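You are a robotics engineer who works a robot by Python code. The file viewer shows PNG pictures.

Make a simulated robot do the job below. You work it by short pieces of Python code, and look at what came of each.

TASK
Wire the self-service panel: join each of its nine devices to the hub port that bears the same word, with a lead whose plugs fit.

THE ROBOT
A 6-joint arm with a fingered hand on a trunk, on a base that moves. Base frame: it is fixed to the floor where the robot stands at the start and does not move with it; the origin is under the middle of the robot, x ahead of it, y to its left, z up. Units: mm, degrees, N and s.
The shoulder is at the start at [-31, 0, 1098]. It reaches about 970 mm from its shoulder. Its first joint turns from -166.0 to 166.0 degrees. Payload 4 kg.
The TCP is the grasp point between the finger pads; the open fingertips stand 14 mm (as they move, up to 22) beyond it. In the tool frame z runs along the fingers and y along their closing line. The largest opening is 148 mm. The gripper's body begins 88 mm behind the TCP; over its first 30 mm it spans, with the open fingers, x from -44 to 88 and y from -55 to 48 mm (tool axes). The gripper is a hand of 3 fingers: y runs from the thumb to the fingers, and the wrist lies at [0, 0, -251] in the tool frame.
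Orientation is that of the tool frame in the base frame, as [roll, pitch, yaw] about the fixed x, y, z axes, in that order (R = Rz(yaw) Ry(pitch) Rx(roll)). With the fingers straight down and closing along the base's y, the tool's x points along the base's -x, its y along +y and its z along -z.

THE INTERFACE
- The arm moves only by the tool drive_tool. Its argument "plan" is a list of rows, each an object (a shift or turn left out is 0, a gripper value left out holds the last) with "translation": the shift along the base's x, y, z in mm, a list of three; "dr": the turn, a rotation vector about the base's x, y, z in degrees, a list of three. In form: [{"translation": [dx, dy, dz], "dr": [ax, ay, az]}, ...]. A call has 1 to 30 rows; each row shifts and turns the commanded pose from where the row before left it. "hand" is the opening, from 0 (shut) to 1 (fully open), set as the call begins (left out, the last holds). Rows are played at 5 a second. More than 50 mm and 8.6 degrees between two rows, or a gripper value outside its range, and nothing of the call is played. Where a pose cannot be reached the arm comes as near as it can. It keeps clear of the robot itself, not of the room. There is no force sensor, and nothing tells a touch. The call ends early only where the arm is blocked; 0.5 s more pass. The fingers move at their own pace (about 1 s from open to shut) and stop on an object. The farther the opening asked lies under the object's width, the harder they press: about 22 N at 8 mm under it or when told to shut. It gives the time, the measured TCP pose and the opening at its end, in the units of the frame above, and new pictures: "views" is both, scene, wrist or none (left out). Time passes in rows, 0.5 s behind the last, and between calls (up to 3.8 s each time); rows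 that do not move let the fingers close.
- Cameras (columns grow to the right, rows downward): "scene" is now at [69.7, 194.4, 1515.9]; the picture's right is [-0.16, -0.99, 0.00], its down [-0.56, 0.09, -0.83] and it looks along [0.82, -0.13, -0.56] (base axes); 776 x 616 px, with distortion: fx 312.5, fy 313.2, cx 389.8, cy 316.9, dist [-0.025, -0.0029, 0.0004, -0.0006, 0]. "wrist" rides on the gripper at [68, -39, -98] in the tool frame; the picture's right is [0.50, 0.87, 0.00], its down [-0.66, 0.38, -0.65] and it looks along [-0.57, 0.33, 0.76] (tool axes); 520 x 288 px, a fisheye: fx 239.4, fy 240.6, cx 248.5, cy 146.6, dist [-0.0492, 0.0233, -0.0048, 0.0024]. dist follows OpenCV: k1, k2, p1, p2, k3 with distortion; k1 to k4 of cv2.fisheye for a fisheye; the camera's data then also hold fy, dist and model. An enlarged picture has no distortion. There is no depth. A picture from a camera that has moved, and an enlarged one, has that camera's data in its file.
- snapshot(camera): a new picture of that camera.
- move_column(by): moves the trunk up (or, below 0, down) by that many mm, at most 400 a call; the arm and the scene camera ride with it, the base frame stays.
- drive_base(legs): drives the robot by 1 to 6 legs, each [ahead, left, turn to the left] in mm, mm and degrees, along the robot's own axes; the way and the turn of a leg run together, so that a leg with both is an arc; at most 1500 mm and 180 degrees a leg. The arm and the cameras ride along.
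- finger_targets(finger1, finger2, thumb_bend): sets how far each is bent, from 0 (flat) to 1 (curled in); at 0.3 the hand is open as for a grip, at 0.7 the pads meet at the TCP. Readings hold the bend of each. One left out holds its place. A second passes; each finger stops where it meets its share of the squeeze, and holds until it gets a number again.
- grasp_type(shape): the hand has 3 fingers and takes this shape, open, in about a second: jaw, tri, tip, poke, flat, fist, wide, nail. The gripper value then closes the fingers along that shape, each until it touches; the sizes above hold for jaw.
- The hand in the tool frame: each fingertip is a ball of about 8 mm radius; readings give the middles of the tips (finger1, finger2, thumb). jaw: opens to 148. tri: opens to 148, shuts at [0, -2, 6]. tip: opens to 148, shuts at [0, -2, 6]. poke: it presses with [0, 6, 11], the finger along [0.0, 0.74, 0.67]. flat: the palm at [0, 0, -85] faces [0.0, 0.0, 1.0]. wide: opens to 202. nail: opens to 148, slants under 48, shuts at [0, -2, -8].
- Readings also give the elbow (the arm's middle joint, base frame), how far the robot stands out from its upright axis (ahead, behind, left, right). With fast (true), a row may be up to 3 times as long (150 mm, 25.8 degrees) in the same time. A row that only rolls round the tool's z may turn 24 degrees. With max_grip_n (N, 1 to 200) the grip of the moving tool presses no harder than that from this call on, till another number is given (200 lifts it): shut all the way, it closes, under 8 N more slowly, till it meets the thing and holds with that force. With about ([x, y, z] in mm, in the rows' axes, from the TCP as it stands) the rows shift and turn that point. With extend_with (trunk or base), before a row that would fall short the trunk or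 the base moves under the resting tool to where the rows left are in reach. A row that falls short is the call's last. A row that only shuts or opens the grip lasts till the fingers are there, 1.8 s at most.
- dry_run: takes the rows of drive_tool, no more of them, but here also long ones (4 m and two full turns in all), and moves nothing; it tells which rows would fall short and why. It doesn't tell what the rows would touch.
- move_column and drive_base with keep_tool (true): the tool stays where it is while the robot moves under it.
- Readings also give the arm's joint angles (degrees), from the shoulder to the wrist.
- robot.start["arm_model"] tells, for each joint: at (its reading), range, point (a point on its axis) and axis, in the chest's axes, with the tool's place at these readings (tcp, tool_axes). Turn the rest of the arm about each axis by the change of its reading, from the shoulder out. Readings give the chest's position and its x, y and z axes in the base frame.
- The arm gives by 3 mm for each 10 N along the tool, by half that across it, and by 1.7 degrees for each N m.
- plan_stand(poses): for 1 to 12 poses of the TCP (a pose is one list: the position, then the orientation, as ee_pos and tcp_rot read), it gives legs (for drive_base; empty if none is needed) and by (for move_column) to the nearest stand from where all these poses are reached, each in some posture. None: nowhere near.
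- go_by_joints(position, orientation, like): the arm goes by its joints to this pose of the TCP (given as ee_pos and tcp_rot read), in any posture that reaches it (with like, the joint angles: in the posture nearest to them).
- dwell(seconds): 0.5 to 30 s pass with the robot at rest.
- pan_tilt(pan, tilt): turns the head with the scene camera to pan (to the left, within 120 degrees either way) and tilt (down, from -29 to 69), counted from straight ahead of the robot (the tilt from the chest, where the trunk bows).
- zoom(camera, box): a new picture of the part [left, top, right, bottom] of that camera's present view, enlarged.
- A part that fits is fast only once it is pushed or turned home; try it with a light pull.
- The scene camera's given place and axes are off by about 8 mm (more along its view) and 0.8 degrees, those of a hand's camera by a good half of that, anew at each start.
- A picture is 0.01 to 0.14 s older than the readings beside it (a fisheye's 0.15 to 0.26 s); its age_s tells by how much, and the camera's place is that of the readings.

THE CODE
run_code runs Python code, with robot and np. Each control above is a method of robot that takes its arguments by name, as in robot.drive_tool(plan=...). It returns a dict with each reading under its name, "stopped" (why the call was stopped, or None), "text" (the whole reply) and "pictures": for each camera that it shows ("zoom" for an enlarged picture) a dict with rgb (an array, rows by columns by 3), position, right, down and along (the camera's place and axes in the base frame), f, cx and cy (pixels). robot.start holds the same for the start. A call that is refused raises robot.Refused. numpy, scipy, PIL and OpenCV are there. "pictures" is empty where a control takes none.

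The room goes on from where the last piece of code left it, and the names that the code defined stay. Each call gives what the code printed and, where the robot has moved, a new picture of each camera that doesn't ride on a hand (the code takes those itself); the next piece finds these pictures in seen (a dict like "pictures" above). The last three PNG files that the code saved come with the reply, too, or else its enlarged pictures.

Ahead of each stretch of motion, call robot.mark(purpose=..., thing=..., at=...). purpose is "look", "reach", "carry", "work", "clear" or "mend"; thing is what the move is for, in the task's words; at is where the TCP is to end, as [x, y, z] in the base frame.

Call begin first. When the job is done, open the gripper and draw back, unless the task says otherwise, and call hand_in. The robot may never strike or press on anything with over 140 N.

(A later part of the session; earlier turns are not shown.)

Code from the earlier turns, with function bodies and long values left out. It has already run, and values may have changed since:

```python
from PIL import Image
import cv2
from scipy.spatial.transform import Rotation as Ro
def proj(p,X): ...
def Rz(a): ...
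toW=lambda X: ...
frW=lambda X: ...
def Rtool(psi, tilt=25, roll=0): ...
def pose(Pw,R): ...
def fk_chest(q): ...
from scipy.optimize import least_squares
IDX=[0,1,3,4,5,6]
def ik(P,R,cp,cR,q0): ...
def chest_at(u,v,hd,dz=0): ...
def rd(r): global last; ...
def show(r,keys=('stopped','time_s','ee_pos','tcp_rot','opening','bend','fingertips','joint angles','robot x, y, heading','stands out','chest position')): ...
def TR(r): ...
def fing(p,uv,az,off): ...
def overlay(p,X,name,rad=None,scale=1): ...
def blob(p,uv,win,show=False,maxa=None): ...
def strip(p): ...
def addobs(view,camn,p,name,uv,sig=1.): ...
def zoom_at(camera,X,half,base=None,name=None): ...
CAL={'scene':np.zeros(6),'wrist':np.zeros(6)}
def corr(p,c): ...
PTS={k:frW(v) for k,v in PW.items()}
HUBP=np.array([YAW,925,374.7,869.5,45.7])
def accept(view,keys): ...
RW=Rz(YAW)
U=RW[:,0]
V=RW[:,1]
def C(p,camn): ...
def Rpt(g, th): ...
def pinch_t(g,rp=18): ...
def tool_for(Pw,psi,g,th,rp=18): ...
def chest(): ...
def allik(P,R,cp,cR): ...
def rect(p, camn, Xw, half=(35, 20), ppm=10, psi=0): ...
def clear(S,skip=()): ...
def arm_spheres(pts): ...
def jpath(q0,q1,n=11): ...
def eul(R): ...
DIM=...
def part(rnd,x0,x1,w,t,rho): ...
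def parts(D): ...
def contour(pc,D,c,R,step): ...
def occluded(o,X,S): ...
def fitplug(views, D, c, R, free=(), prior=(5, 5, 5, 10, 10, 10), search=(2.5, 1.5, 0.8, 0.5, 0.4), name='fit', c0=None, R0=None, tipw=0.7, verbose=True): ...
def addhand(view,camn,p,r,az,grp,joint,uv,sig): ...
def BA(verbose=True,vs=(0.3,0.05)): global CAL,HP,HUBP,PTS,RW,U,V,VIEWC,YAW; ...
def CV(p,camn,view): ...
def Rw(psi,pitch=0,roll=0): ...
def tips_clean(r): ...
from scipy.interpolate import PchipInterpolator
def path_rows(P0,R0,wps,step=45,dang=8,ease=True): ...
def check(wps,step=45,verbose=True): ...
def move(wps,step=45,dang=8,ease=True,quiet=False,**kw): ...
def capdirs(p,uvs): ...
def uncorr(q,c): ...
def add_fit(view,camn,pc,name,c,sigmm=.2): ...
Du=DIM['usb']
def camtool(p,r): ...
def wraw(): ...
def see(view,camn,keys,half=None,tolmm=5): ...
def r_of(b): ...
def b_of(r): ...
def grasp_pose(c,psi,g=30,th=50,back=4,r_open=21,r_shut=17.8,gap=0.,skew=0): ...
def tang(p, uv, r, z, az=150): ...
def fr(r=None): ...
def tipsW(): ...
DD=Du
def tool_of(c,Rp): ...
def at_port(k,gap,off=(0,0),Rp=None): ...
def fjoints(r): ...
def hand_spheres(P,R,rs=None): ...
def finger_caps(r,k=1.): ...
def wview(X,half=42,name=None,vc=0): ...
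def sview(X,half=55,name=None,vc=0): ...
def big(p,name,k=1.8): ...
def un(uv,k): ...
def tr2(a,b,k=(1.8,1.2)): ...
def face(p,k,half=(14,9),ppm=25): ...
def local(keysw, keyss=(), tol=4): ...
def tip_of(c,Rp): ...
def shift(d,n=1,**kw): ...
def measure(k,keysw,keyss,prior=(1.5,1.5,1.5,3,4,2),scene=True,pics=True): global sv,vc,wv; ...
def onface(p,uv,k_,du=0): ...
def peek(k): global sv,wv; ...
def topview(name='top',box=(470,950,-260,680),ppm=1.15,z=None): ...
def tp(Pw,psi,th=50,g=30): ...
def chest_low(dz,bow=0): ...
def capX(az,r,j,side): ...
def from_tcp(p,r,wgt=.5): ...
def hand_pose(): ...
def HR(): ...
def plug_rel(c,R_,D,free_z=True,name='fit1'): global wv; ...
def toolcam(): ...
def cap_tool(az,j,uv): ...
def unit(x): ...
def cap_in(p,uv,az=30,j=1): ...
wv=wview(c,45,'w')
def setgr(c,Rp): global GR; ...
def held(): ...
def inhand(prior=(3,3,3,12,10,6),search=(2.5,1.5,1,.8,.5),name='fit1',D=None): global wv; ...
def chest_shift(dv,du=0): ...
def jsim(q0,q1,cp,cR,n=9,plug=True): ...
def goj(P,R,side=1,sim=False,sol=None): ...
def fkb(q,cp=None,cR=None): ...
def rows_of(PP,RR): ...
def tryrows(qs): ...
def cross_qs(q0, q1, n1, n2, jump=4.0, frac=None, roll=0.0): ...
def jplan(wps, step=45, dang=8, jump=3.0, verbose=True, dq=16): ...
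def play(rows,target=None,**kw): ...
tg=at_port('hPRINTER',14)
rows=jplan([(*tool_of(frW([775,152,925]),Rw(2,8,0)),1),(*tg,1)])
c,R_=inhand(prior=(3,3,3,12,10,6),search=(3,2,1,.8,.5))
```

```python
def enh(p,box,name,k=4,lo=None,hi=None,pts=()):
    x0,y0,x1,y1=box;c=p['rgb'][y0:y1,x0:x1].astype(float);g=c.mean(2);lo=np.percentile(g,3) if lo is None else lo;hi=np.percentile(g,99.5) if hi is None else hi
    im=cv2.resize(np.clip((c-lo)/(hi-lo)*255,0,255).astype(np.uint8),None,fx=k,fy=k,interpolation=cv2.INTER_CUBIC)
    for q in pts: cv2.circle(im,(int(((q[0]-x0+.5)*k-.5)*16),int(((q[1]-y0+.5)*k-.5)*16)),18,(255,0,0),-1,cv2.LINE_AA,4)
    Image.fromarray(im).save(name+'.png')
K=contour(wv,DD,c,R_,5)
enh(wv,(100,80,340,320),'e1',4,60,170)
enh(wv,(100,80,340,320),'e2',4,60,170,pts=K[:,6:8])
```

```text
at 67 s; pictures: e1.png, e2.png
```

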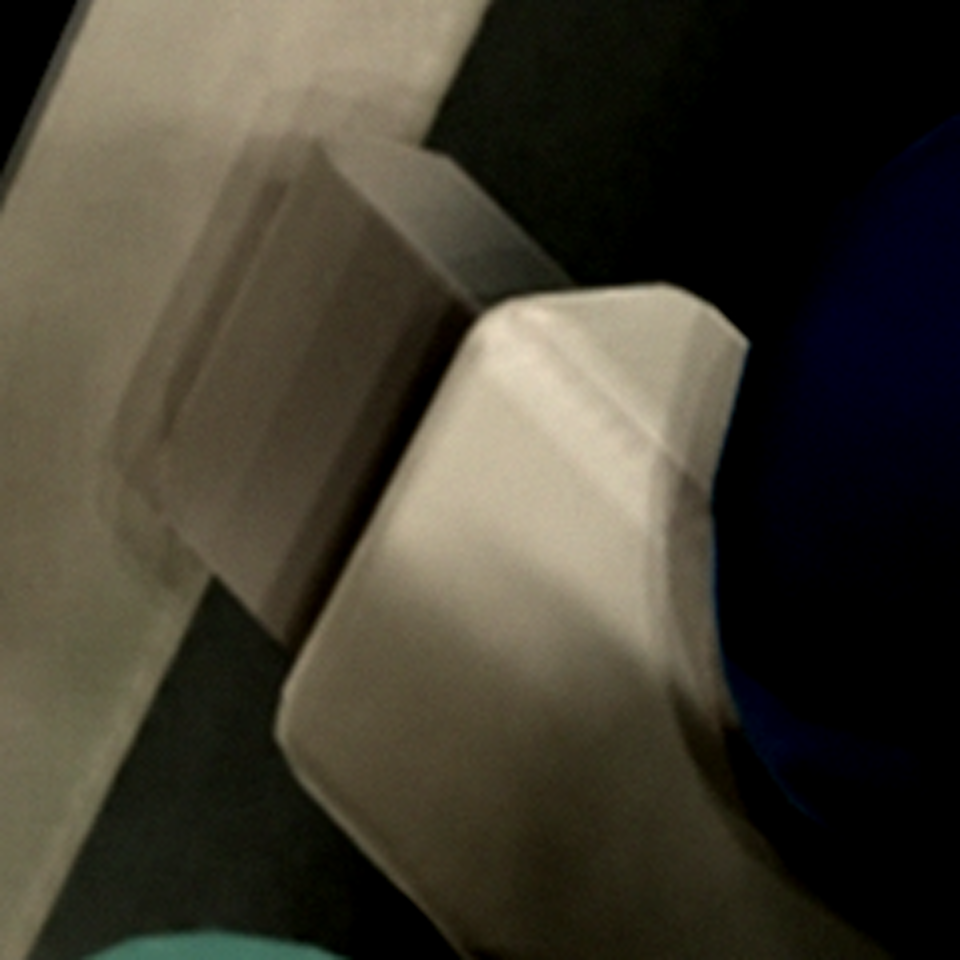

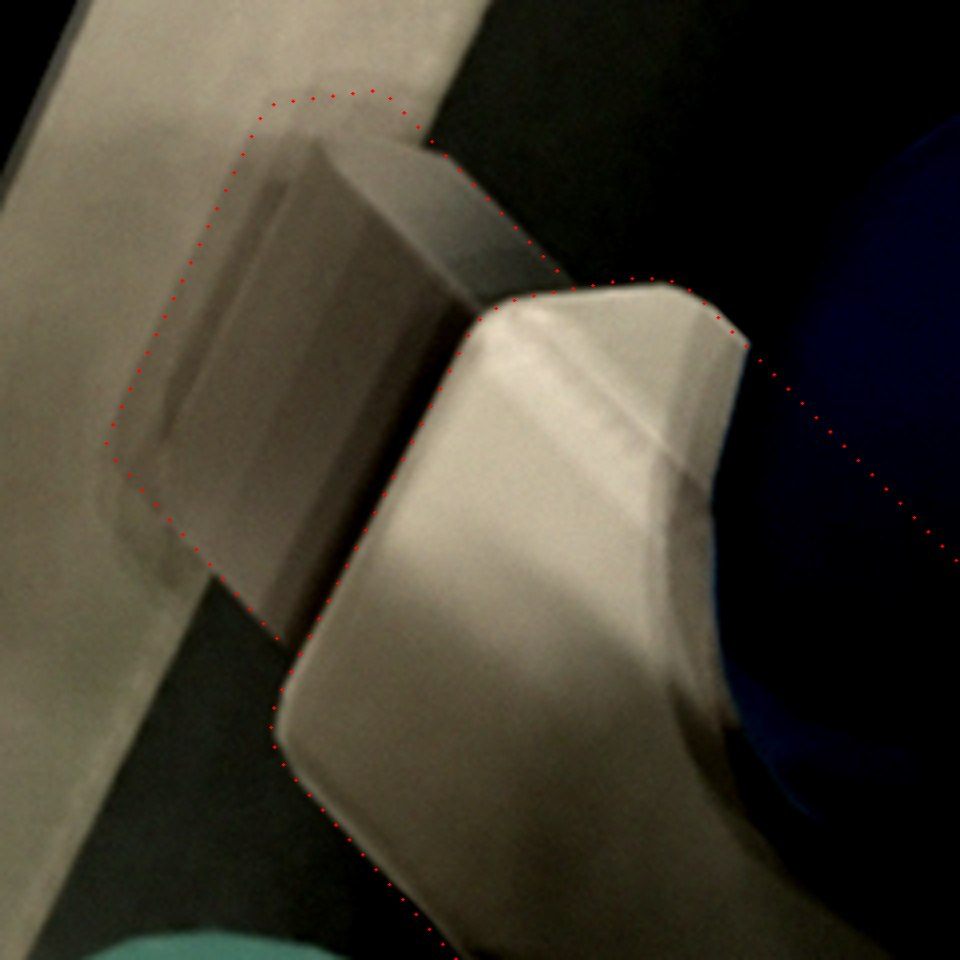

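```python
_contour0=contour
def contour(pc,D,c,R,step):
    K=_contour0(pc,D,c,R,step);PP=parts(D)
    if len(K)==0: return K
    X=np.array([PP[int(k[0])][int(k[1])]*(1-k[3])+PP[int(k[0])][int(k[2])]*k[3] for k in K])
    K=K[~((K[:,0]==1)&(X[:,0]>D['L']/2+D['Lt']-D.get('cut',2.8)))]
    if not D['round']:
        # the tip's near upper long edge
        cam=R.T@(pc['position']-c);T=PP[1];sy=np.sign(cam[1])
        if abs(cam[1])>25 and cam[2]>20:
            sc=T[:,1]*sy+T[:,2];cand=np.where(sc>sc.max()-1e-3)[0];i,j=cand[T[cand,0].argmin()],cand[T[cand,0].argmax()]
            uv=proj(pc,T[[i,j]]@R.T+c);d=uv[1]-uv[0];n=np.array([d[1],-d[0]])/np.linalg.norm(d);hull=cv2.convexHull(proj(pc,PP[0]@R.T+c).astype(np.float32));ex=[]
            for f in np.arange(0,1,step/np.linalg.norm(d)):
                q=uv[0]+f*d;x=T[i,0]*(1-f)+T[j,0]*f
                if x<D['L']/2+D['Lt']-D.get('cut',2.8) and cv2.pointPolygonTest(hull,(float(q[0]),float(q[1])),True)<-step*.7: ex.append((1,i,j,f,n[0],n[1],q[0],q[1]))
            if ex: K=np.r_[K,ex]
    return K
print(parts(Du)[1].shape)
```

```text
(200, 3)
at 67 s; pictures: none, as the robot has not moved
```

```python
Du.update(rt=0.05,tt=4.5);DIM['usb']=Du;DD=Du
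c0_,R0_=held();FS=finger_caps(HR(),.93)
for free in [(),('t',),('w','t','rho'),('w','t','rho','tt')]:
    c2,R2,D2=fitplug([(wv,FS)],Du,c,R_,free=free,prior=(4,4,4,15,15,10),c0=c0_,R0=R0_,search=(1,.7,.5,.4),tipw=1,name='fit1')
    P,R=hand_pose();print('   tips in plug',np.round((np.array(last['fingertips'])@R.T+P-c2)@R2,1)[:2].tolist(),'tip',toW(tip_of(c2,R2)).round(2))
K=contour(wv,D2,c2,R2,4);enh(wv,(100,80,340,320),'e2',4,40,170,pts=K[:,6:8])
```

```text
fit c [851.88, 146.12, 888.86] rpy [-4.4, -5.2, -4.3] {} n [50] sd [0.9, 0.39, 0.97, 1.35, 1.69, 1.09]
   tips in plug [[-4.8, -12.9, 2.4], [-3.4, 12.2, 5.0]] tip [874.8 144.4 891. ]
fit c [852.19, 146.27, 888.2] rpy [-4.2, -5.9, -3.9] {'t': 8.65} n [51] sd [0.98, 0.41, 1.19, 1.25, 1.65, 1.11]
   tips in plug [[-5.1, -13.1, 3.2], [-3.5, 12.0, 5.7]] tip [875.1 144.7 890.6]
fit c [852.2, 146.11, 888.22] rpy [-4.1, -6.5, -3.8] {'w': 16.06, 't': 9.02, 'rho': 2.17} n [51] sd [1.09, 0.52, 1.19, 1.28, 1.85, 1.15]
   tips in plug [[-5.1, -12.9, 3.3], [-3.4, 12.2, 5.6]] tip [875.1 144.6 890.8]
fit c [852.44, 146.24, 887.96] rpy [-3.7, -6.2, -3.5] {'w': 16.11, 't': 9.08, 'rho': 2.2, 'tt': 4.56} n [51] sd [1.73, 0.77, 1.84, 1.77, 1.92, 1.33]
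   tips in plug [[-5.4, -13.0, 3.6], [-3.6, 12.0, 5.8]] tip [875.4 144.8 890.4]
at 67 s; pictures: fit1.png, e2.png
```

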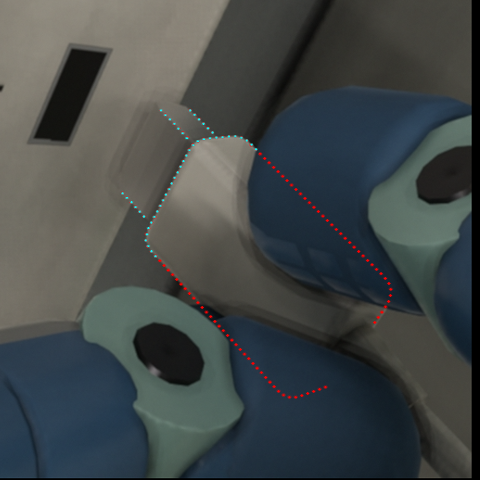

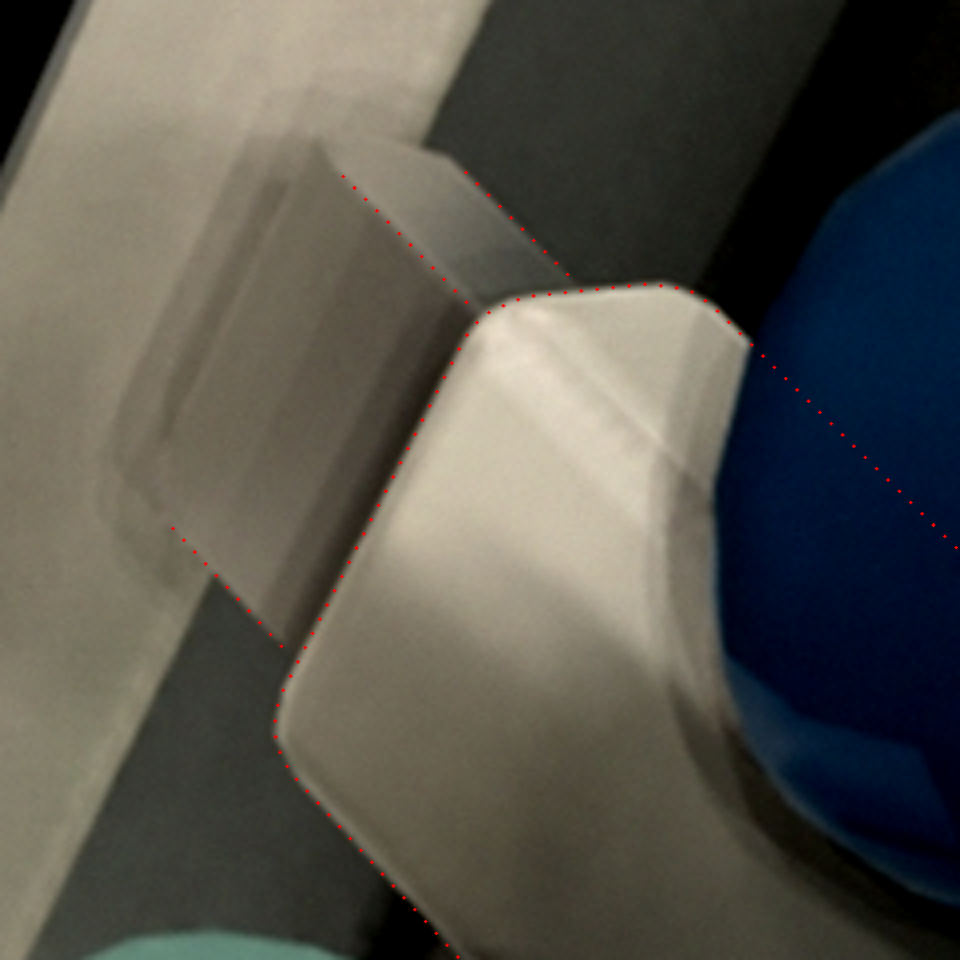

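```python
Du.update(w=16.,t=9.,rho=2.2,L=28.,Lt=8.8);DD=Du
c,R_,_=fitplug([(wv,FS)],Du,c2,R2,prior=(4,4,4,15,15,10),search=(.7,.5,.4),tipw=1,name=None);setgr(c,R_)
def campose(p): return np.array(p['position']),np.c_[p['right'],p['down'],p['along']]
def aim(k,keys,prior=(2,2,2,8,10,6),search=(2,1.2,.7,.5,.4),pic=True,upd=True,free=()):
    # plug against port, both from the same wrist picture
    global wv,EST
    vc=local(keys,())['wrist'];wb=wraw();p0,r0=campose(corr(wb,CAL['wrist']));p1,r1=campose(corr(wb,CAL['wrist']+vc));dR=r1@r0.T
    c,R_=held();wv=wview(c+R_[:,0]*14,45);FS=finger_caps(HR(),.93)
    c2,R2,D2=fitplug([(wv,FS)],DD,c,R_,prior=prior,search=search,tipw=1,name=None,verbose=bool(free),free=free)
    P,R=hand_pose();print('tips in plug',np.round((np.array(last['fingertips'])@R.T+P-c2)@R2,1)[:2].tolist(),'change',np.round(R2.T@(c2-c),1).tolist(),np.round(np.degrees(Ro.from_matrix(R_.T@R2).as_rotvec()),1).tolist())
    if upd: setgr(c2,R2)
    cw=p1+dR@(c2-p0);Rw_=dR@R2;EST=(cw,Rw_,p1+dR@(P-p0),dR@R)
    print('tip - port',np.round(toW(tip_of(cw,Rw_)-PTS[k]),2).tolist(),'rpy',np.round(Ro.from_matrix(RW.T@Rw_).as_euler('xyz',degrees=True),1).tolist())
    if pic:
        K=contour(wv,D2,c2,R2,4);ce=proj(wv,c2+R2[:,0]*16)[0].astype(int);x0,y0=np.clip(ce-150,0,np.array(wv['rgb'].shape[1::-1])-300)
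        enh(wv,(x0,y0,x0+300,y0+300),'aim',3,5,190,pts=K[:,6:8])
    return EST
def goto_rel(k,gap,off=(0,0),Rp=None,n=None,wrot=1.,**kw):
    # move the plug from its measured pose to the wanted one
    cw,Rw_,P,R=EST;Rp=Rw(0) if Rp is None else Rp;dr=Ro.from_matrix(Rp@Rw_.T).as_rotvec()*wrot;dR=Ro.from_rotvec(dr).as_matrix()
    tip=tip_of(cw,Rw_);tip2=PTS[k]-U*gap+V*off[0]+np.array([0,0,off[1]]);P2=tip2+dR@(P-tip)
    n=n or int(max(np.ceil(np.degrees(np.linalg.norm(dr))/4),np.ceil(np.linalg.norm(P2-P)/6),1))
    r=rd(robot.drive_tool(plan=[{'translation':((P2-P)/n).tolist(),'dr':(np.degrees(dr)/n).tolist()}]*n,**kw));print('moved',toW(P2-P).round(1).tolist(),np.degrees(toW(dr)*1.).round(1).tolist(),r['stopped'],r['bend']);return r
aim('hPRINTER',['hPRINTER','hREADER','hCAMERA','hLAMP'])
```

```text
fit c [851.91, 146.01, 888.29] rpy [-4.0, -6.8, -3.7] {} n [50] sd [0.84, 0.36, 0.93, 1.29, 1.66, 1.06]
hPRINTER [-1.97, -0.11] 52; hREADER [-2.09, 0.03] 60; 
w12 [1.14, 0.12, -0.44, -0.03, 0.29, 0.19] res [-0.2, 0.3, 0.5, -0.3]
s12 [0.0, 0.0, 0.0, 0.0, 0.0, 0.0] res []
tips in plug [[-4.7, -12.7, 3.2], [-3.1, 12.3, 5.5]] change [-0.0, -0.1, 0.1] [-0.2, -0.1, -0.1]
tip - port [-15.22, -3.96, 1.17] rpy [-4.3, -6.6, -3.9]
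at 67 s; pictures: see_wrist.png, aim.png
```

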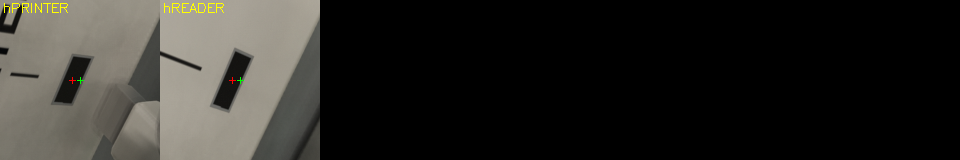

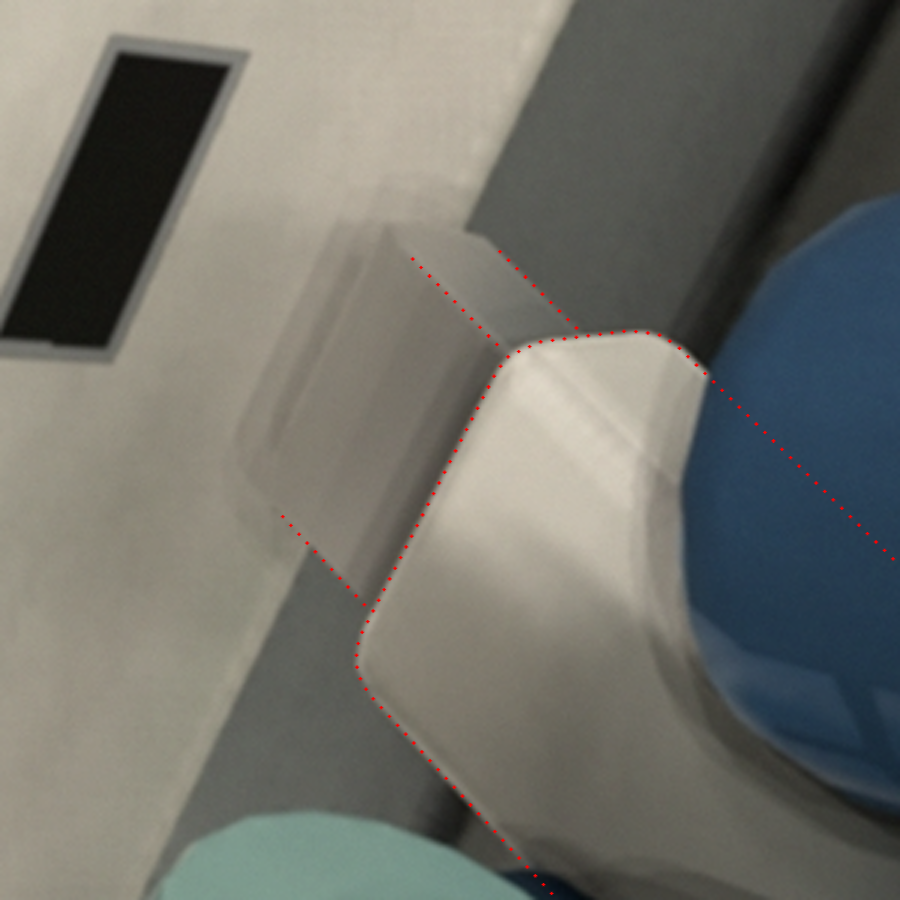

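```python
for pit in (0,-3,-6):
    P,R=at_port('hPRINTER',-8.8,Rp=Rw(0,pit));S=hand_spheres(P,R,(14.5,14.5,-16));print(pit,np.degrees(np.arccos(-R[2,2])).round(1),{k:v for k,v in clear(S).items() if v<30},[np.round(q[IDX]) for q in allik(P,R,*chest())])
P,R=at_port('hPRINTER',-8.8);S=hand_spheres(P,R,(14.5,14.5,-16));print(S[14:22].round(1))
```

```text
0 47.4 {'hub': 9.8, 'low': 19.5} [array([  -6.,   32.,  110., -157.,   20.,  -13.]), array([ -6.,  32., 110.,  23., -20., 167.])]
-3 50.4 {'hub': 10.0, 'low': 23.1} [array([  -6.,   33.,  112., -161.,   25.,   -9.]), array([ -6.,  32., 112.,  19., -25., 171.])]
-6 53.4 {'hub': 10.3, 'low': 26.8} [array([  -6.,   33.,  114., -163.,   30.,   -6.])]
[[850.5 148.3 902.    9.5]
 [857.8 147.4 910.   10.2]
 [865.2 146.4 918.1  11. ]
 [865.1 145.6 935.5  11.5]
 [865.1 144.8 952.9  12. ]
 [846.7 145.6 971.5  12. ]
 [814.5 147.2 997.3  17. ]
 [780.5 150.7 985.3  40. ]]
at 67 s; pictures: none, as the robot has not moved
```

```python
goto_rel('hPRINTER',4)
aim('hPRINTER',['hPRINTER','hREADER','hCAMERA','hLAMP']);print(last['joint angles'])
```

```text
moved [12.7, 0.8, 2.2] [4.5, 6.5, 4.1] None [0.65, 0.65, 0.88]
hPRINTER [0.32, 1.46] 47; hREADER [-0.29, 1.47] 49; 
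w13 [0.19, -0.61, -0.59, 0.25, -0.18, 0.33] res [-1.1, -0.2, 1.2, 0.0]
s13 [0.0, 0.0, 0.0, 0.0, 0.0, 0.0] res []
tips in plug [[-4.7, -12.7, 3.1], [-3.1, 12.3, 5.5]] change [0.0, -0.0, 0.1] [-0.1, 0.2, -0.2]
tip - port [-3.22, -0.48, -0.31] rpy [-0.0, 0.2, -0.3]
[-6.1, 30.8, 0.0, 112.8, -158.4, 20.9, -11.3]
at 68 s; pictures: scene, see_wrist.png, aim.png
```

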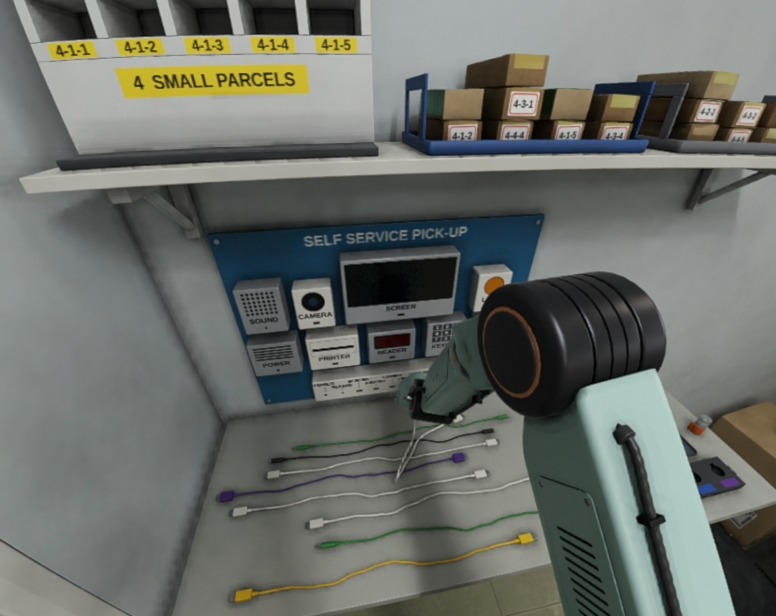

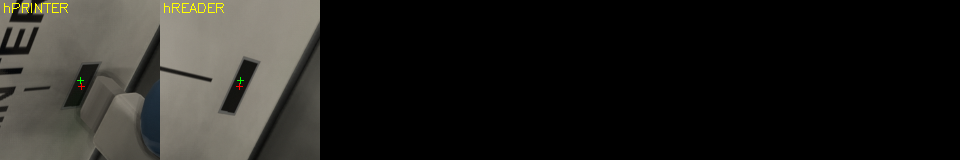

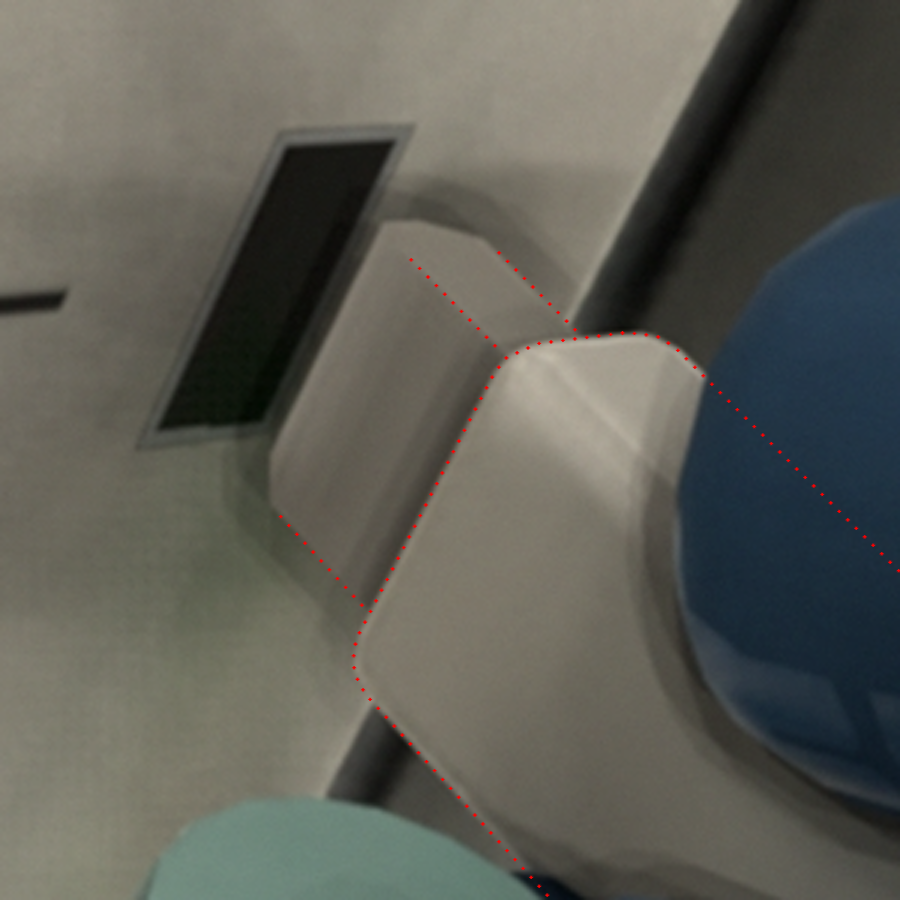

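```python
TYPE={'POWER':'dc','SOUND':'jack','LAMP':'jack','SCREEN':'hdmi','NET':'net','KEYPAD':'usb','CAMERA':'usb','PRINTER':'usb','READER':'usb'}
PD={'usb':(13.2,5.7),'hdmi':(15.2,5.7),'net':(12.6,8.8),'jack':(4.6,),'dc':(6.7,)}
Z=np.array([0,0,1.])
def port_outline(k):
    d=PD[TYPE[k[1:]]]
    if len(d)==1:
        a=np.radians(np.arange(0,360,12));n=np.c_[np.cos(a),np.sin(a)];p=n*d[0]/2
    else:
        w,h=d[0]/2,d[1]/2;a=np.linspace(-w+.9,w-.9,14);b=np.linspace(-h+.9,h-.9,8);o=np.ones
        p=np.r_[np.c_[a,o(14)*h],np.c_[a,-o(14)*h],np.c_[o(8)*w,b],np.c_[-o(8)*w,b]];n=np.r_[[[0,1]]*14,[[0,-1]]*14,[[1,0]]*8,[[-1,0]]*8]
    return PTS[k]+np.outer(p[:,0],V)+np.outer(p[:,1],Z),np.outer(n[:,0],V)+np.outer(n[:,1],Z)
def portfit(keys,plug=None,verbose=True,name='ports',sd=(.7,.25),x0=None):
    wb=wraw();bc=corr(wb,CAL['wrist']);H,W=wb['rgb'].shape[:2];FS=finger_caps(HR(),1.0);items=[]
    for k in keys:
        u,v=proj(bc,PTS[k])[0]
        if not(12<u<W-12 and 12<v<H-12) or np.hypot(u-248,v-146)>240 or np.dot(PTS[k]-bc['position'],bc['along'])<10: continue
        p=from_tcp(zoom_at('wrist',PTS[k],40,bc),last);X,N=port_outline(k);pc=corr(p,CAL['wrist']);ok=~occluded(pc['position'],X,FS)
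        if ok.sum()<8: continue
        hull=None if plug is None else [cv2.convexHull(proj(pc,q@plug[1].T+plug[0]).astype(np.float32)) for q in parts(DD)[:2]]
        items.append((k,p,X[ok],N[ok],cv2.GaussianBlur(p['rgb'].astype(np.float32).mean(2),(0,0),.8),hull))
    x=np.zeros(6) if x0 is None else x0
    if not items: print('no port seen');return x
    # coarse: common shift by the darkest inside / brighter outside
    def samp(im,uv): return cv2.remap(im,uv[...,0].astype(np.float32),uv[...,1].astype(np.float32),cv2.INTER_LINEAR,borderMode=cv2.BORDER_REPLICATE)
    def vis(it,uv,m=2): return np.ones(len(uv),bool) if it[5] is None else np.array([all(cv2.pointPolygonTest(h,(float(a),float(b)),True)<-m for h in it[5]) for a,b in uv])
    if x0 is None:
        best=(-1e9,x)
        for a in np.arange(-3,3.01,.4):
            for b in np.arange(-3,3.01,.4):
                t=np.array([a,b,0,0,0,0]);sc=0
                for it in items[:2]:
                    pc=corr(it[1],CAL['wrist']+t);i_=samp(it[4],proj(pc,it[2]-it[3]*.45)[None])[0];o_=samp(it[4],proj(pc,it[2]+it[3]*.45)[None])[0];sc+=np.clip(np.log((o_+8)/(i_+8)),-.3,1.2).sum()
                if sc>best[0]: best=(sc,t)
        x=best[1]
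    for sr in (.8,.5,.35):
        ob=[]
        for it in items:
            k,p,X,N,im,hull=it;pc=corr(p,CAL['wrist']+x);uv=proj(pc,X);T=np.cross(N,U);tg=proj(pc,X+T*.1)-uv;n=np.c_[tg[:,1],-tg[:,0]];n/=np.linalg.norm(n,axis=1)[:,None];n*=np.sign(((proj(pc,X+N*.1)-uv)*n).sum(1))[:,None]
            s=pc['f']/np.dot(PTS[k]-pc['position'],pc['along']);ts=np.arange(-sr*s-1,sr*s+1.01,.25);pr=samp(im,uv[:,None]+n[:,None]*ts[None,:,None]);pr=np.sqrt(pr+4)
            g=pr[:,8:]-pr[:,:-8];j=g.argmax(1);t2=ts[4:-4];ok=(j>0)&(j<len(t2)-1)&(g.max(1)>.6)&(pr[np.arange(len(j)),np.maximum(j-4,0)]**2<62)&vis(it,uv)
            ob.append((p,X[ok],n[ok],(uv+n*t2[j][:,None])[ok]))
        def res(y):
            e=np.concatenate([((proj(corr(p,CAL['wrist']+y[:6]),X)-E)*n).sum(1)+y[6] for p,X,n,E in ob if len(X)]+[[0]])/.6
            return np.r_[np.sign(e)*1.5*np.sqrt(np.log1p((e/1.5)**2))*.7,y[:6]/([sd[0]]*3+[sd[1]]*3),(y[6]-EB)/.3]
        so=least_squares(res,np.r_[x,EB]);x=so.x[:6]
    tiles=[]
    for it,(p,X,n,E) in zip(items,ob):
        pc=corr(p,CAL['wrist']+x);uv=proj(pc,PTS[it[0]])[0];sc=1.6;M=np.array([[sc,0,130-uv[0]*sc],[0,sc,130-uv[1]*sc]]);t=cv2.warpAffine(np.clip(p['rgb']*1.4,0,255).astype(np.uint8),M,(260,260),flags=cv2.INTER_CUBIC)
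        for q in proj(pc,it[2]): q=M@np.r_[q,1];cv2.circle(t,(int(q[0]*16),int(q[1]*16)),12,(255,0,0),-1,cv2.LINE_AA,4)
        for q in E: q=M@np.r_[q,1];cv2.circle(t,(int(q[0]*16),int(q[1]*16)),8,(0,255,255),-1,cv2.LINE_AA,4)
        tiles.append(t)
    if name: Image.fromarray(np.hstack(tiles)).save(name+'.png')
    if verbose: print('ports',[(it[0],len(o[1])) for it,o in zip(items,ob)],'corr',np.round(x,2).tolist(),'bias',round(so.x[6],2),'rms',round(float(np.sqrt(np.mean(so.fun[:-7]**2))),2))
    return x
EB=0.
def aim(k,keys=None,prior=(2,2,2,8,10,6),search=(2,1.2,.7,.5,.4),pic=True,upd=True,free=()):
    global wv,EST
    if keys is None: keys=sorted([q for q in PTS if q[0] in 'hd' and q[1:] in TYPE and np.linalg.norm(PTS[q]-PTS[k])<150],key=lambda q:np.linalg.norm(PTS[q]-PTS[k]))
    c,R_=held();wv=wview(c+R_[:,0]*14,45);FS=finger_caps(HR(),.93)
    c2,R2,D2=fitplug([(wv,FS)],DD,c,R_,prior=prior,search=search,tipw=1,name=None,verbose=bool(free),free=free)
    vc=portfit([q for q in keys if q not in DONE],(c2,R2));wb=wraw();p0,r0=campose(corr(wb,CAL['wrist']));p1,r1=campose(corr(wb,CAL['wrist']+vc));dR=r1@r0.T
    P,R=hand_pose();print('tips in plug',np.round((np.array(last['fingertips'])@R.T+P-c2)@R2,1)[:2].tolist(),'change',np.round(R2.T@(c2-c),1).tolist(),np.round(np.degrees(Ro.from_matrix(R_.T@R2).as_rotvec()),1).tolist())
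    if upd: setgr(c2,R2)
    cw=p1+dR@(c2-p0);Rw_=dR@R2;EST=(cw,Rw_,p1+dR@(P-p0),dR@R)
    print('tip - port',np.round(toW(tip_of(cw,Rw_)-PTS[k]),2).tolist(),'rpy',np.round(Ro.from_matrix(RW.T@Rw_).as_euler('xyz',degrees=True),1).tolist())
    if pic:
        K=contour(wv,D2,c2,R2,4);ce=proj(wv,c2+R2[:,0]*18)[0].astype(int);x0,y0=np.clip(ce-150,0,np.array(wv['rgb'].shape[1::-1])-300)
        enh(wv,(x0,y0,x0+300,y0+300),'aim',2.5,5,180,pts=K[:,6:8])
    return EST
DONE=set()
_=aim('hPRINTER')
```

```text
ports [('hPRINTER', 33), ('hREADER', 44), ('dREADER', 25)] corr [0.42, 0.06, -1.67, 0.41, -0.18, 0.23] bias -0.42 rms 0.42
tips in plug [[-4.7, -12.8, 3.2], [-3.2, 12.3, 5.6]] change [0.0, 0.0, -0.1] [-0.0, -0.1, 0.0]
tip - port [-3.95, -0.99, 0.43] rpy [-0.2, -0.1, -0.4]
at 68 s; pictures: ports.png, aim.png
```

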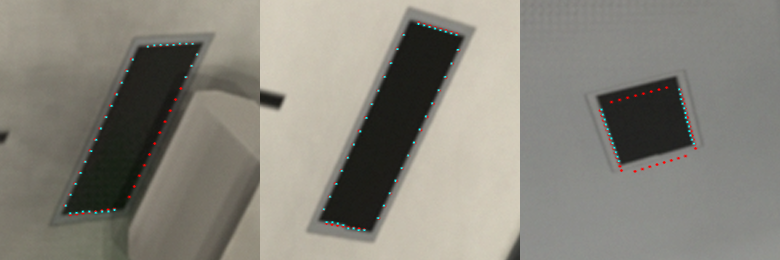

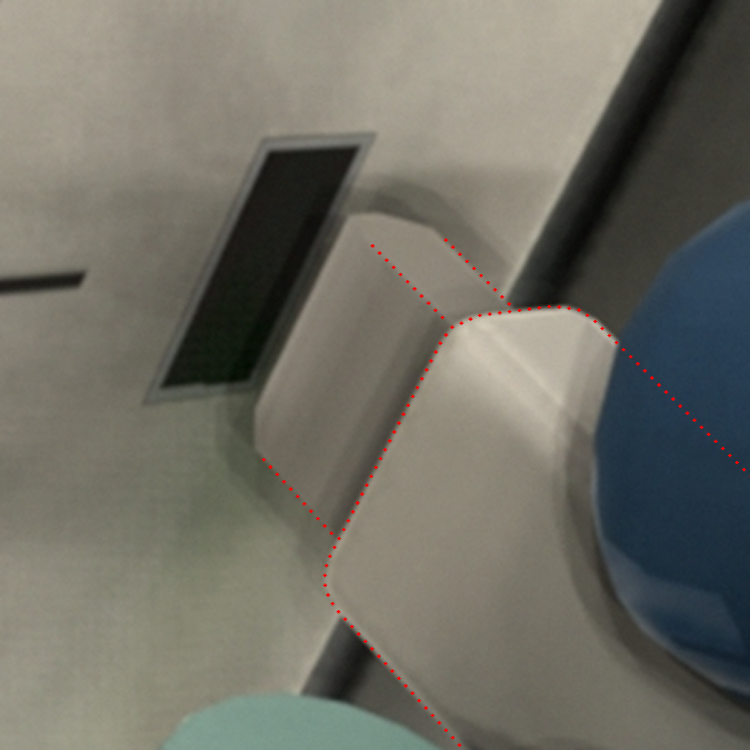

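```python
HK=['hPRINTER','hREADER','hCAMERA']
_=aim('hPRINTER',HK,pic=False)
def push_in(k,depth,off=(0,0),pre=1.2,stepmm=2.5):
    # line up on the way, then go straight in
    cw,Rw_,P,R=EST;e=toW(tip_of(cw,Rw_)-PTS[k]);rows=[]
    a=max(0,-e[0]-pre);rows.append(frW([a,off[0]-e[1],off[1]-e[2]]));rest=depth-e[0]-a;n=int(np.ceil(rest/stepmm));rows+=[U*rest/n]*n
    r=rd(robot.drive_tool(plan=[{'translation':x.tolist()} for x in rows]));print('pushed',toW(np.sum(rows,0)).round(1).tolist(),r['stopped'],r['bend']);return r
robot.mark(purpose='work',thing='white USB plug into hub port PRINTER',at=at_port('hPRINTER',-9)[0].tolist())
push_in('hPRINTER',2.5)
_=aim('hPRINTER',HK)
```

```text
ports [('hPRINTER', 33), ('hREADER', 44)] corr [0.22, -0.23, -1.87, 0.27, -0.13, 0.33] bias -0.24 rms 0.45
tips in plug [[-4.7, -12.7, 3.1], [-3.1, 12.3, 5.5]] change [-0.0, -0.0, 0.1] [0.1, 0.1, 0.1]
tip - port [-4.05, -1.04, 0.58] rpy [0.1, 0.2, -0.3]
pushed [6.5, 1.0, -0.6] None [0.65, 0.65, 0.85]
ports [('hPRINTER', 23), ('hREADER', 44)] corr [1.01, 0.15, -1.15, -0.04, 0.18, 0.34] bias -0.3 rms 0.37
tips in plug [[-4.2, -12.6, 3.3], [-4.4, 12.6, 4.3]] change [-0.3, -0.2, -0.1] [-0.4, -1.5, -0.8]
tip - port [-0.07, 0.11, -0.31] rpy [-0.3, -1.0, -1.0]
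at 69 s; pictures: scene, ports.png, aim.png
```

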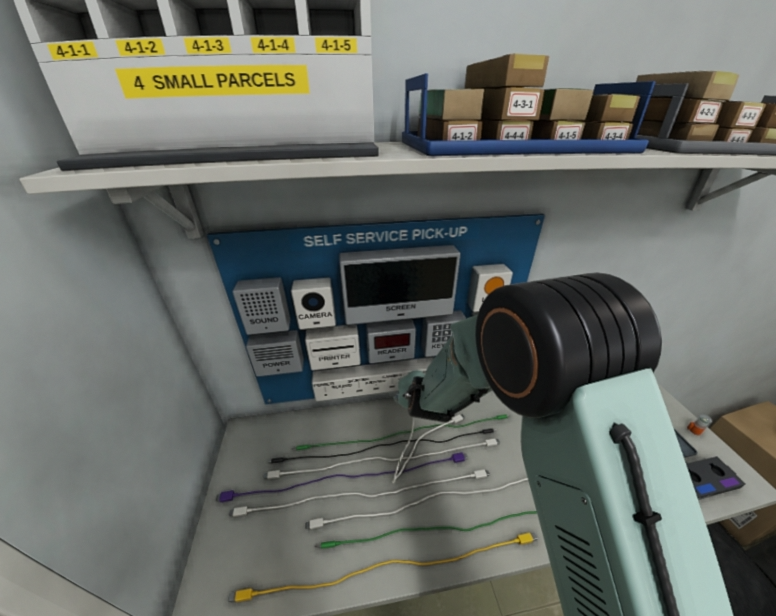

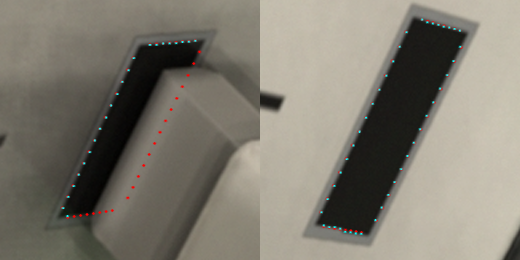

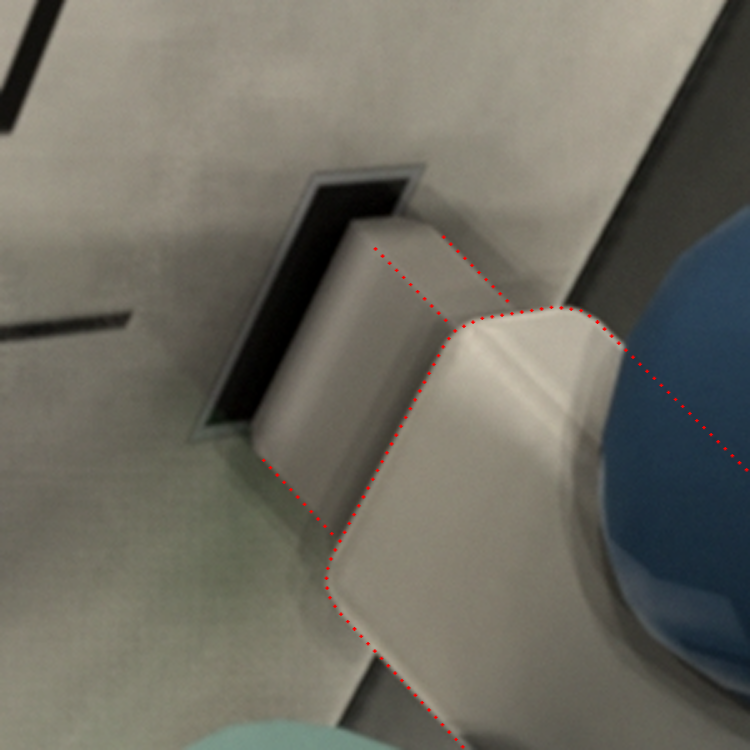

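```python
vc=portfit(HK,held(),name=None);pc=corr(wv,vc)
def facemap(k,pc,name='face',half=(12,8),ppm=36,du=0):
    a,b=np.meshgrid(np.arange(half[0],-half[0],-1/ppm),np.arange(half[1],-half[1],-1/ppm));X=PTS[k]+U*du+np.outer(a.ravel(),V)+np.outer(b.ravel(),Z);uv=proj(pc,X).astype(np.float32)
    im=cv2.remap(pc['rgb'],uv[:,0].reshape(a.shape),uv[:,1].reshape(a.shape),cv2.INTER_CUBIC).astype(float);im=np.ascontiguousarray(np.clip(255*(im/160)**.8,0,255).astype(np.uint8))
    for v in range(-half[0]+1,half[0]):
        for z in range(-half[1]+1,half[1]):
            cv2.circle(im,(int((half[0]-v)*ppm),int((half[1]-z)*ppm)),2 if (v==0 or z==0) else 1,(255,255,0) if (v==0 or z==0) else (255,0,0),-1)
    Image.fromarray(im).save(name+'.png')
facemap('hPRINTER',pc)
d=PTS['hPRINTER']-pc['position'];print(toW(d),toW(d/np.linalg.norm(d)))
```

```text
ports [('hPRINTER', 23), ('hREADER', 44)] corr [1.01, 0.17, -1.15, -0.04, 0.18, 0.34] bias -0.31 rms 0.37
[  75.8   70.4 -103.1] [ 0.5  0.5 -0.7]
at 69 s; pictures: face.png
```

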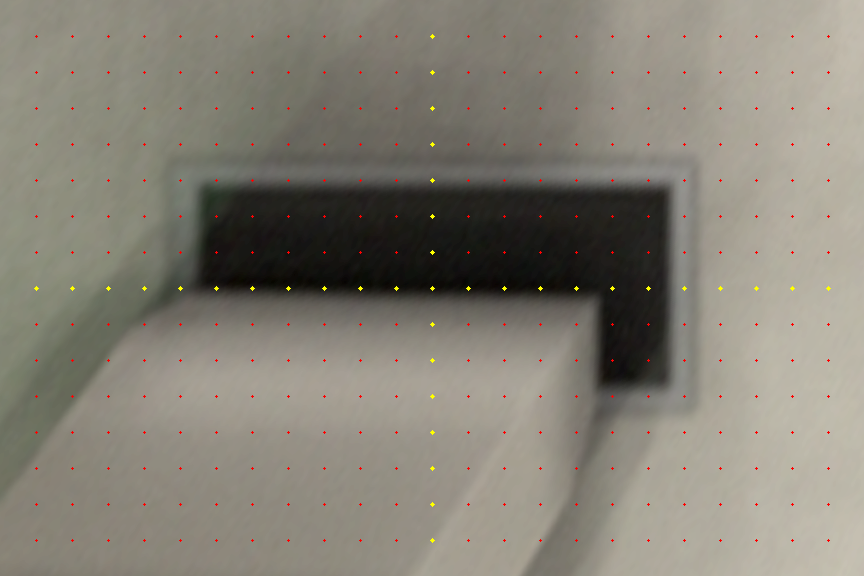

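```python
for dims in [(13.2,5.7),(13.0,5.5),(12.8,5.3),(12.6,5.1)]:
    PD['usb']=dims;print(dims);x=portfit(HK+['hLAMP'],held(),name=None,sd=(3,.25));x=portfit(HK,held(),name=None,sd=(.7,.25))
print(TR(last)[0]-hand_pose()[0], CAL['wrist'], HUBP)
wb=wraw();Image.fromarray(wb['rgb']).resize((1040,576)).save('wrist.png')
```

```text
(13.2, 5.7)
ports [('hPRINTER', 23), ('hREADER', 44)] corr [1.42, 0.17, -1.16, -0.04, 0.03, 0.24] bias -0.34 rms 0.37
ports [('hPRINTER', 23), ('hREADER', 44)] corr [0.99, 0.12, -1.14, -0.06, 0.18, 0.35] bias -0.28 rms 0.36
(13.0, 5.5)
ports [('hPRINTER', 23), ('hREADER', 44)] corr [1.56, -0.01, -1.07, -0.11, -0.03, 0.21] bias 0.19 rms 0.45
ports [('hPRINTER', 23), ('hREADER', 44)] corr [1.09, 0.02, -1.06, -0.09, 0.15, 0.33] bias 0.22 rms 0.44
(12.8, 5.3)
ports [('hPRINTER', 22), ('hREADER', 40)] corr [1.83, 0.1, -0.88, -0.06, -0.12, 0.1] bias 0.49 rms 0.4
ports [('hPRINTER', 22), ('hREADER', 40)] corr [1.21, 0.1, -0.94, -0.07, 0.12, 0.24] bias 0.54 rms 0.41
(12.6, 5.1)
ports [('hPRINTER', 22), ('hREADER', 36)] corr [2.12, 0.33, -0.72, 0.02, -0.22, -0.01] bias 0.85 rms 0.31
ports [('hPRINTER', 22), ('hREADER', 36)] corr [1.39, 0.26, -0.77, -0.01, 0.05, 0.17] bias 0.9 rms 0.34
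[0.3 0.5 1.1] [ 1.3 -4.7  2.8  0.1  0.2 -0.1] [ -8.9 888.2 367.5 888.8  44. ]
at 69 s; pictures: wrist.png
```

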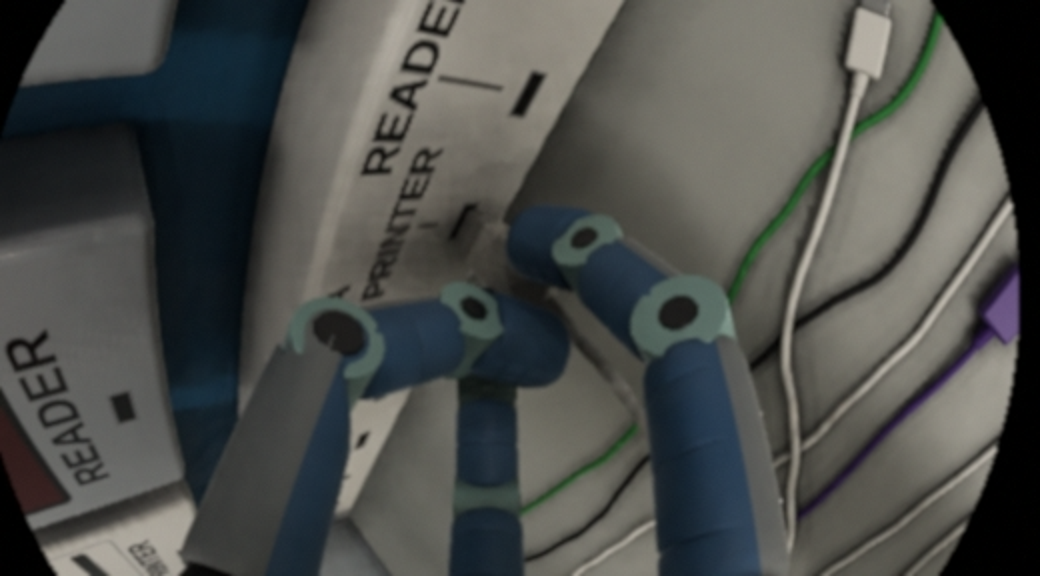

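```python
PD['usb']=(13.1,5.6);Du.update(Lt=7.8,cut=1.9);RB={'usb':2.2};CUR='usb'
def aim(k,keys=None,prior=(2,2,2,8,10,6),search=(2,1.2,.7,.5,.4),pic=True,upd=True,free=(),pname=None):
    global wv,EST,PC
    if keys is None: keys=[k] if k[0]=='d' else sorted([q for q in PTS if q[0]=='h' and q[1:] in TYPE and np.linalg.norm(PTS[q]-PTS[k])<100],key=lambda q:np.linalg.norm(PTS[q]-PTS[k]))
    c,R_=held();wv=wview(c+R_[:,0]*14,45);FS=finger_caps(HR(),.93)
    c2,R2,D2=fitplug([(wv,FS)],DD,c,R_,prior=prior,search=search,tipw=1,name=None,verbose=bool(free),free=free)
    vc=portfit([q for q in keys if q not in DONE],(c2,R2),name=pname);wb=wraw();p0,r0=campose(corr(wb,CAL['wrist']));p1,r1=campose(corr(wb,CAL['wrist']+vc));dR=r1@r0.T;PC=corr(wv,vc)
    P,R=hand_pose();print('tips in plug',np.round((np.array(last['fingertips'])@R.T+P-c2)@R2,1)[:2].tolist(),'change',np.round(R2.T@(c2-c),1).tolist(),np.round(np.degrees(Ro.from_matrix(R_.T@R2).as_rotvec()),1).tolist())
    if upd: setgr(c2,R2)
    d=c2+R2[:,0]*16-p0;cw=p1+dR@(c2+d/np.linalg.norm(d)*RB.get(CUR,2.2)-p0);Rw_=dR@R2;EST=(cw,Rw_,p1+dR@(P-p0),dR@R)
    print('tip - port',np.round(toW(tip_of(cw,Rw_)-PTS[k]),2).tolist(),'rpy',np.round(Ro.from_matrix(RW.T@Rw_).as_euler('xyz',degrees=True),1).tolist())
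    if pic:
        K=contour(wv,D2,c2,R2,4);ce=proj(wv,c2+R2[:,0]*18)[0].astype(int);x0,y0=np.clip(ce-150,0,np.array(wv['rgb'].shape[1::-1])-300)
        enh(wv,(x0,y0,x0+300,y0+300),'aim',2.5,5,180,pts=K[:,6:8])
    return EST
_=aim('hPRINTER',pic=False)
def rowsW(L,**kw):
    r=rd(robot.drive_tool(plan=[{'translation':frW(np.array(x,float)).tolist()} for x in L],**kw));print('t',r['time_s'],r['stopped'],r['bend']);return r
rowsW([[-3.5,0,0],[-.5,-1.1,1.7],[1,0,0],[2,0,0],[1.5,0,0]])
_=aim('hPRINTER');facemap('hPRINTER',PC)
```

```text
ports [('hPRINTER', 25), ('hREADER', 44)] corr [1.07, 0.03, -1.12, -0.09, 0.16, 0.33] bias -0.05 rms 0.39
tips in plug [[-4.1, -12.6, 3.3], [-4.4, 12.6, 4.4]] change [-0.0, -0.0, -0.0] [-0.2, -0.4, -0.2]
tip - port [-0.05, 1.18, -1.84] rpy [-0.4, -1.4, -1.1]
t 70.0 None [0.65, 0.65, 0.87]
ports [('hPRINTER', 1), ('hREADER', 44), ('hKEYPAD', 10)] corr [0.42, -0.03, -0.42, 0.02, 0.06, 0.25] bias -0.14 rms 0.44
tips in plug [[-4.1, -14.0, 2.4], [-3.8, 12.6, 4.6]] change [-0.3, 0.1, -0.1] [0.3, -1.2, 0.6]
tip - port [1.08, 0.11, -0.12] rpy [-0.2, -2.7, -0.4]
at 70 s; pictures: scene, aim.png, face.png
```

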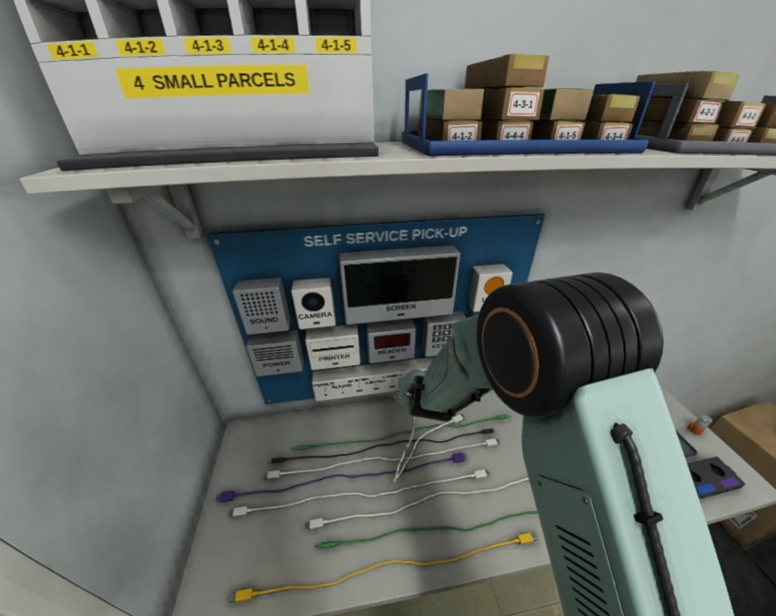

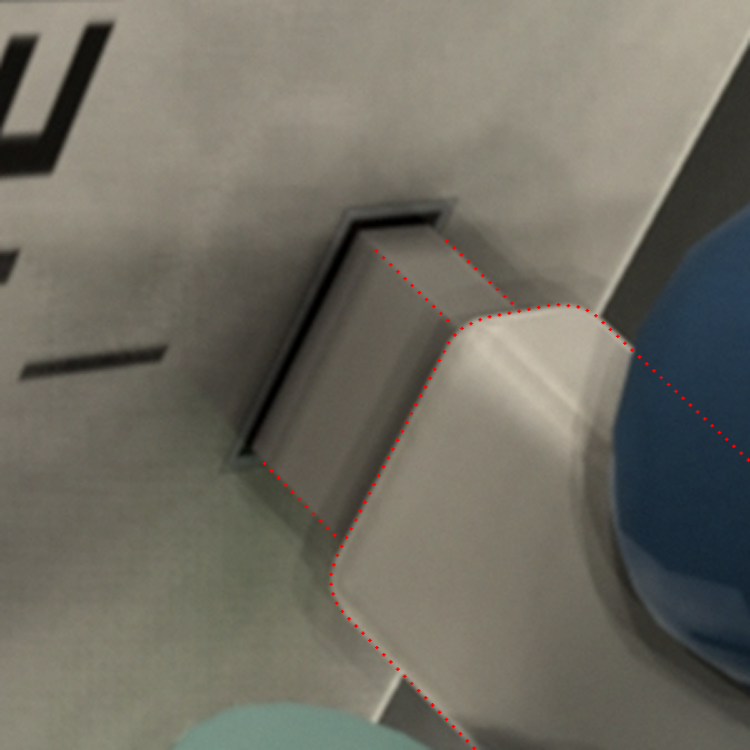

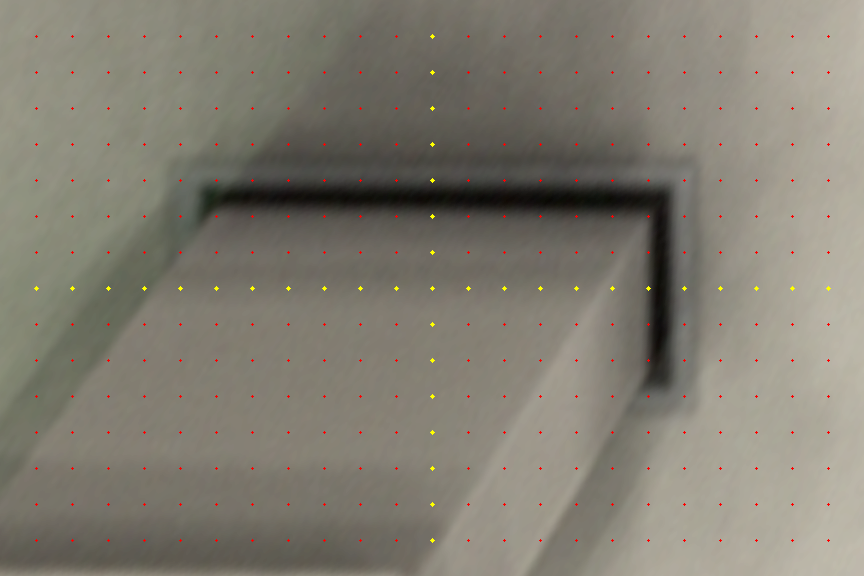

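```python
rowsW([[2.2,0,0]]*4)
_=aim('hPRINTER',['hREADER','hKEYPAD']);facemap('hPRINTER',PC,half=(16,12),ppm=26)
```

```text
t 71.4 None [0.66, 0.66, 0.87]
ports [('hREADER', 44), ('hKEYPAD', 43)] corr [0.7, -0.49, -1.28, 0.13, 0.16, 0.27] bias 0.09 rms 0.4
tips in plug [[-4.8, -11.4, 3.4], [-4.5, 10.6, 3.3]] change [-0.6, 0.2, -0.5] [1.2, 2.3, 1.1]
tip - port [8.8, 1.43, -1.57] rpy [0.8, -0.3, 0.7]
at 71 s; pictures: scene, aim.png, face.png
```

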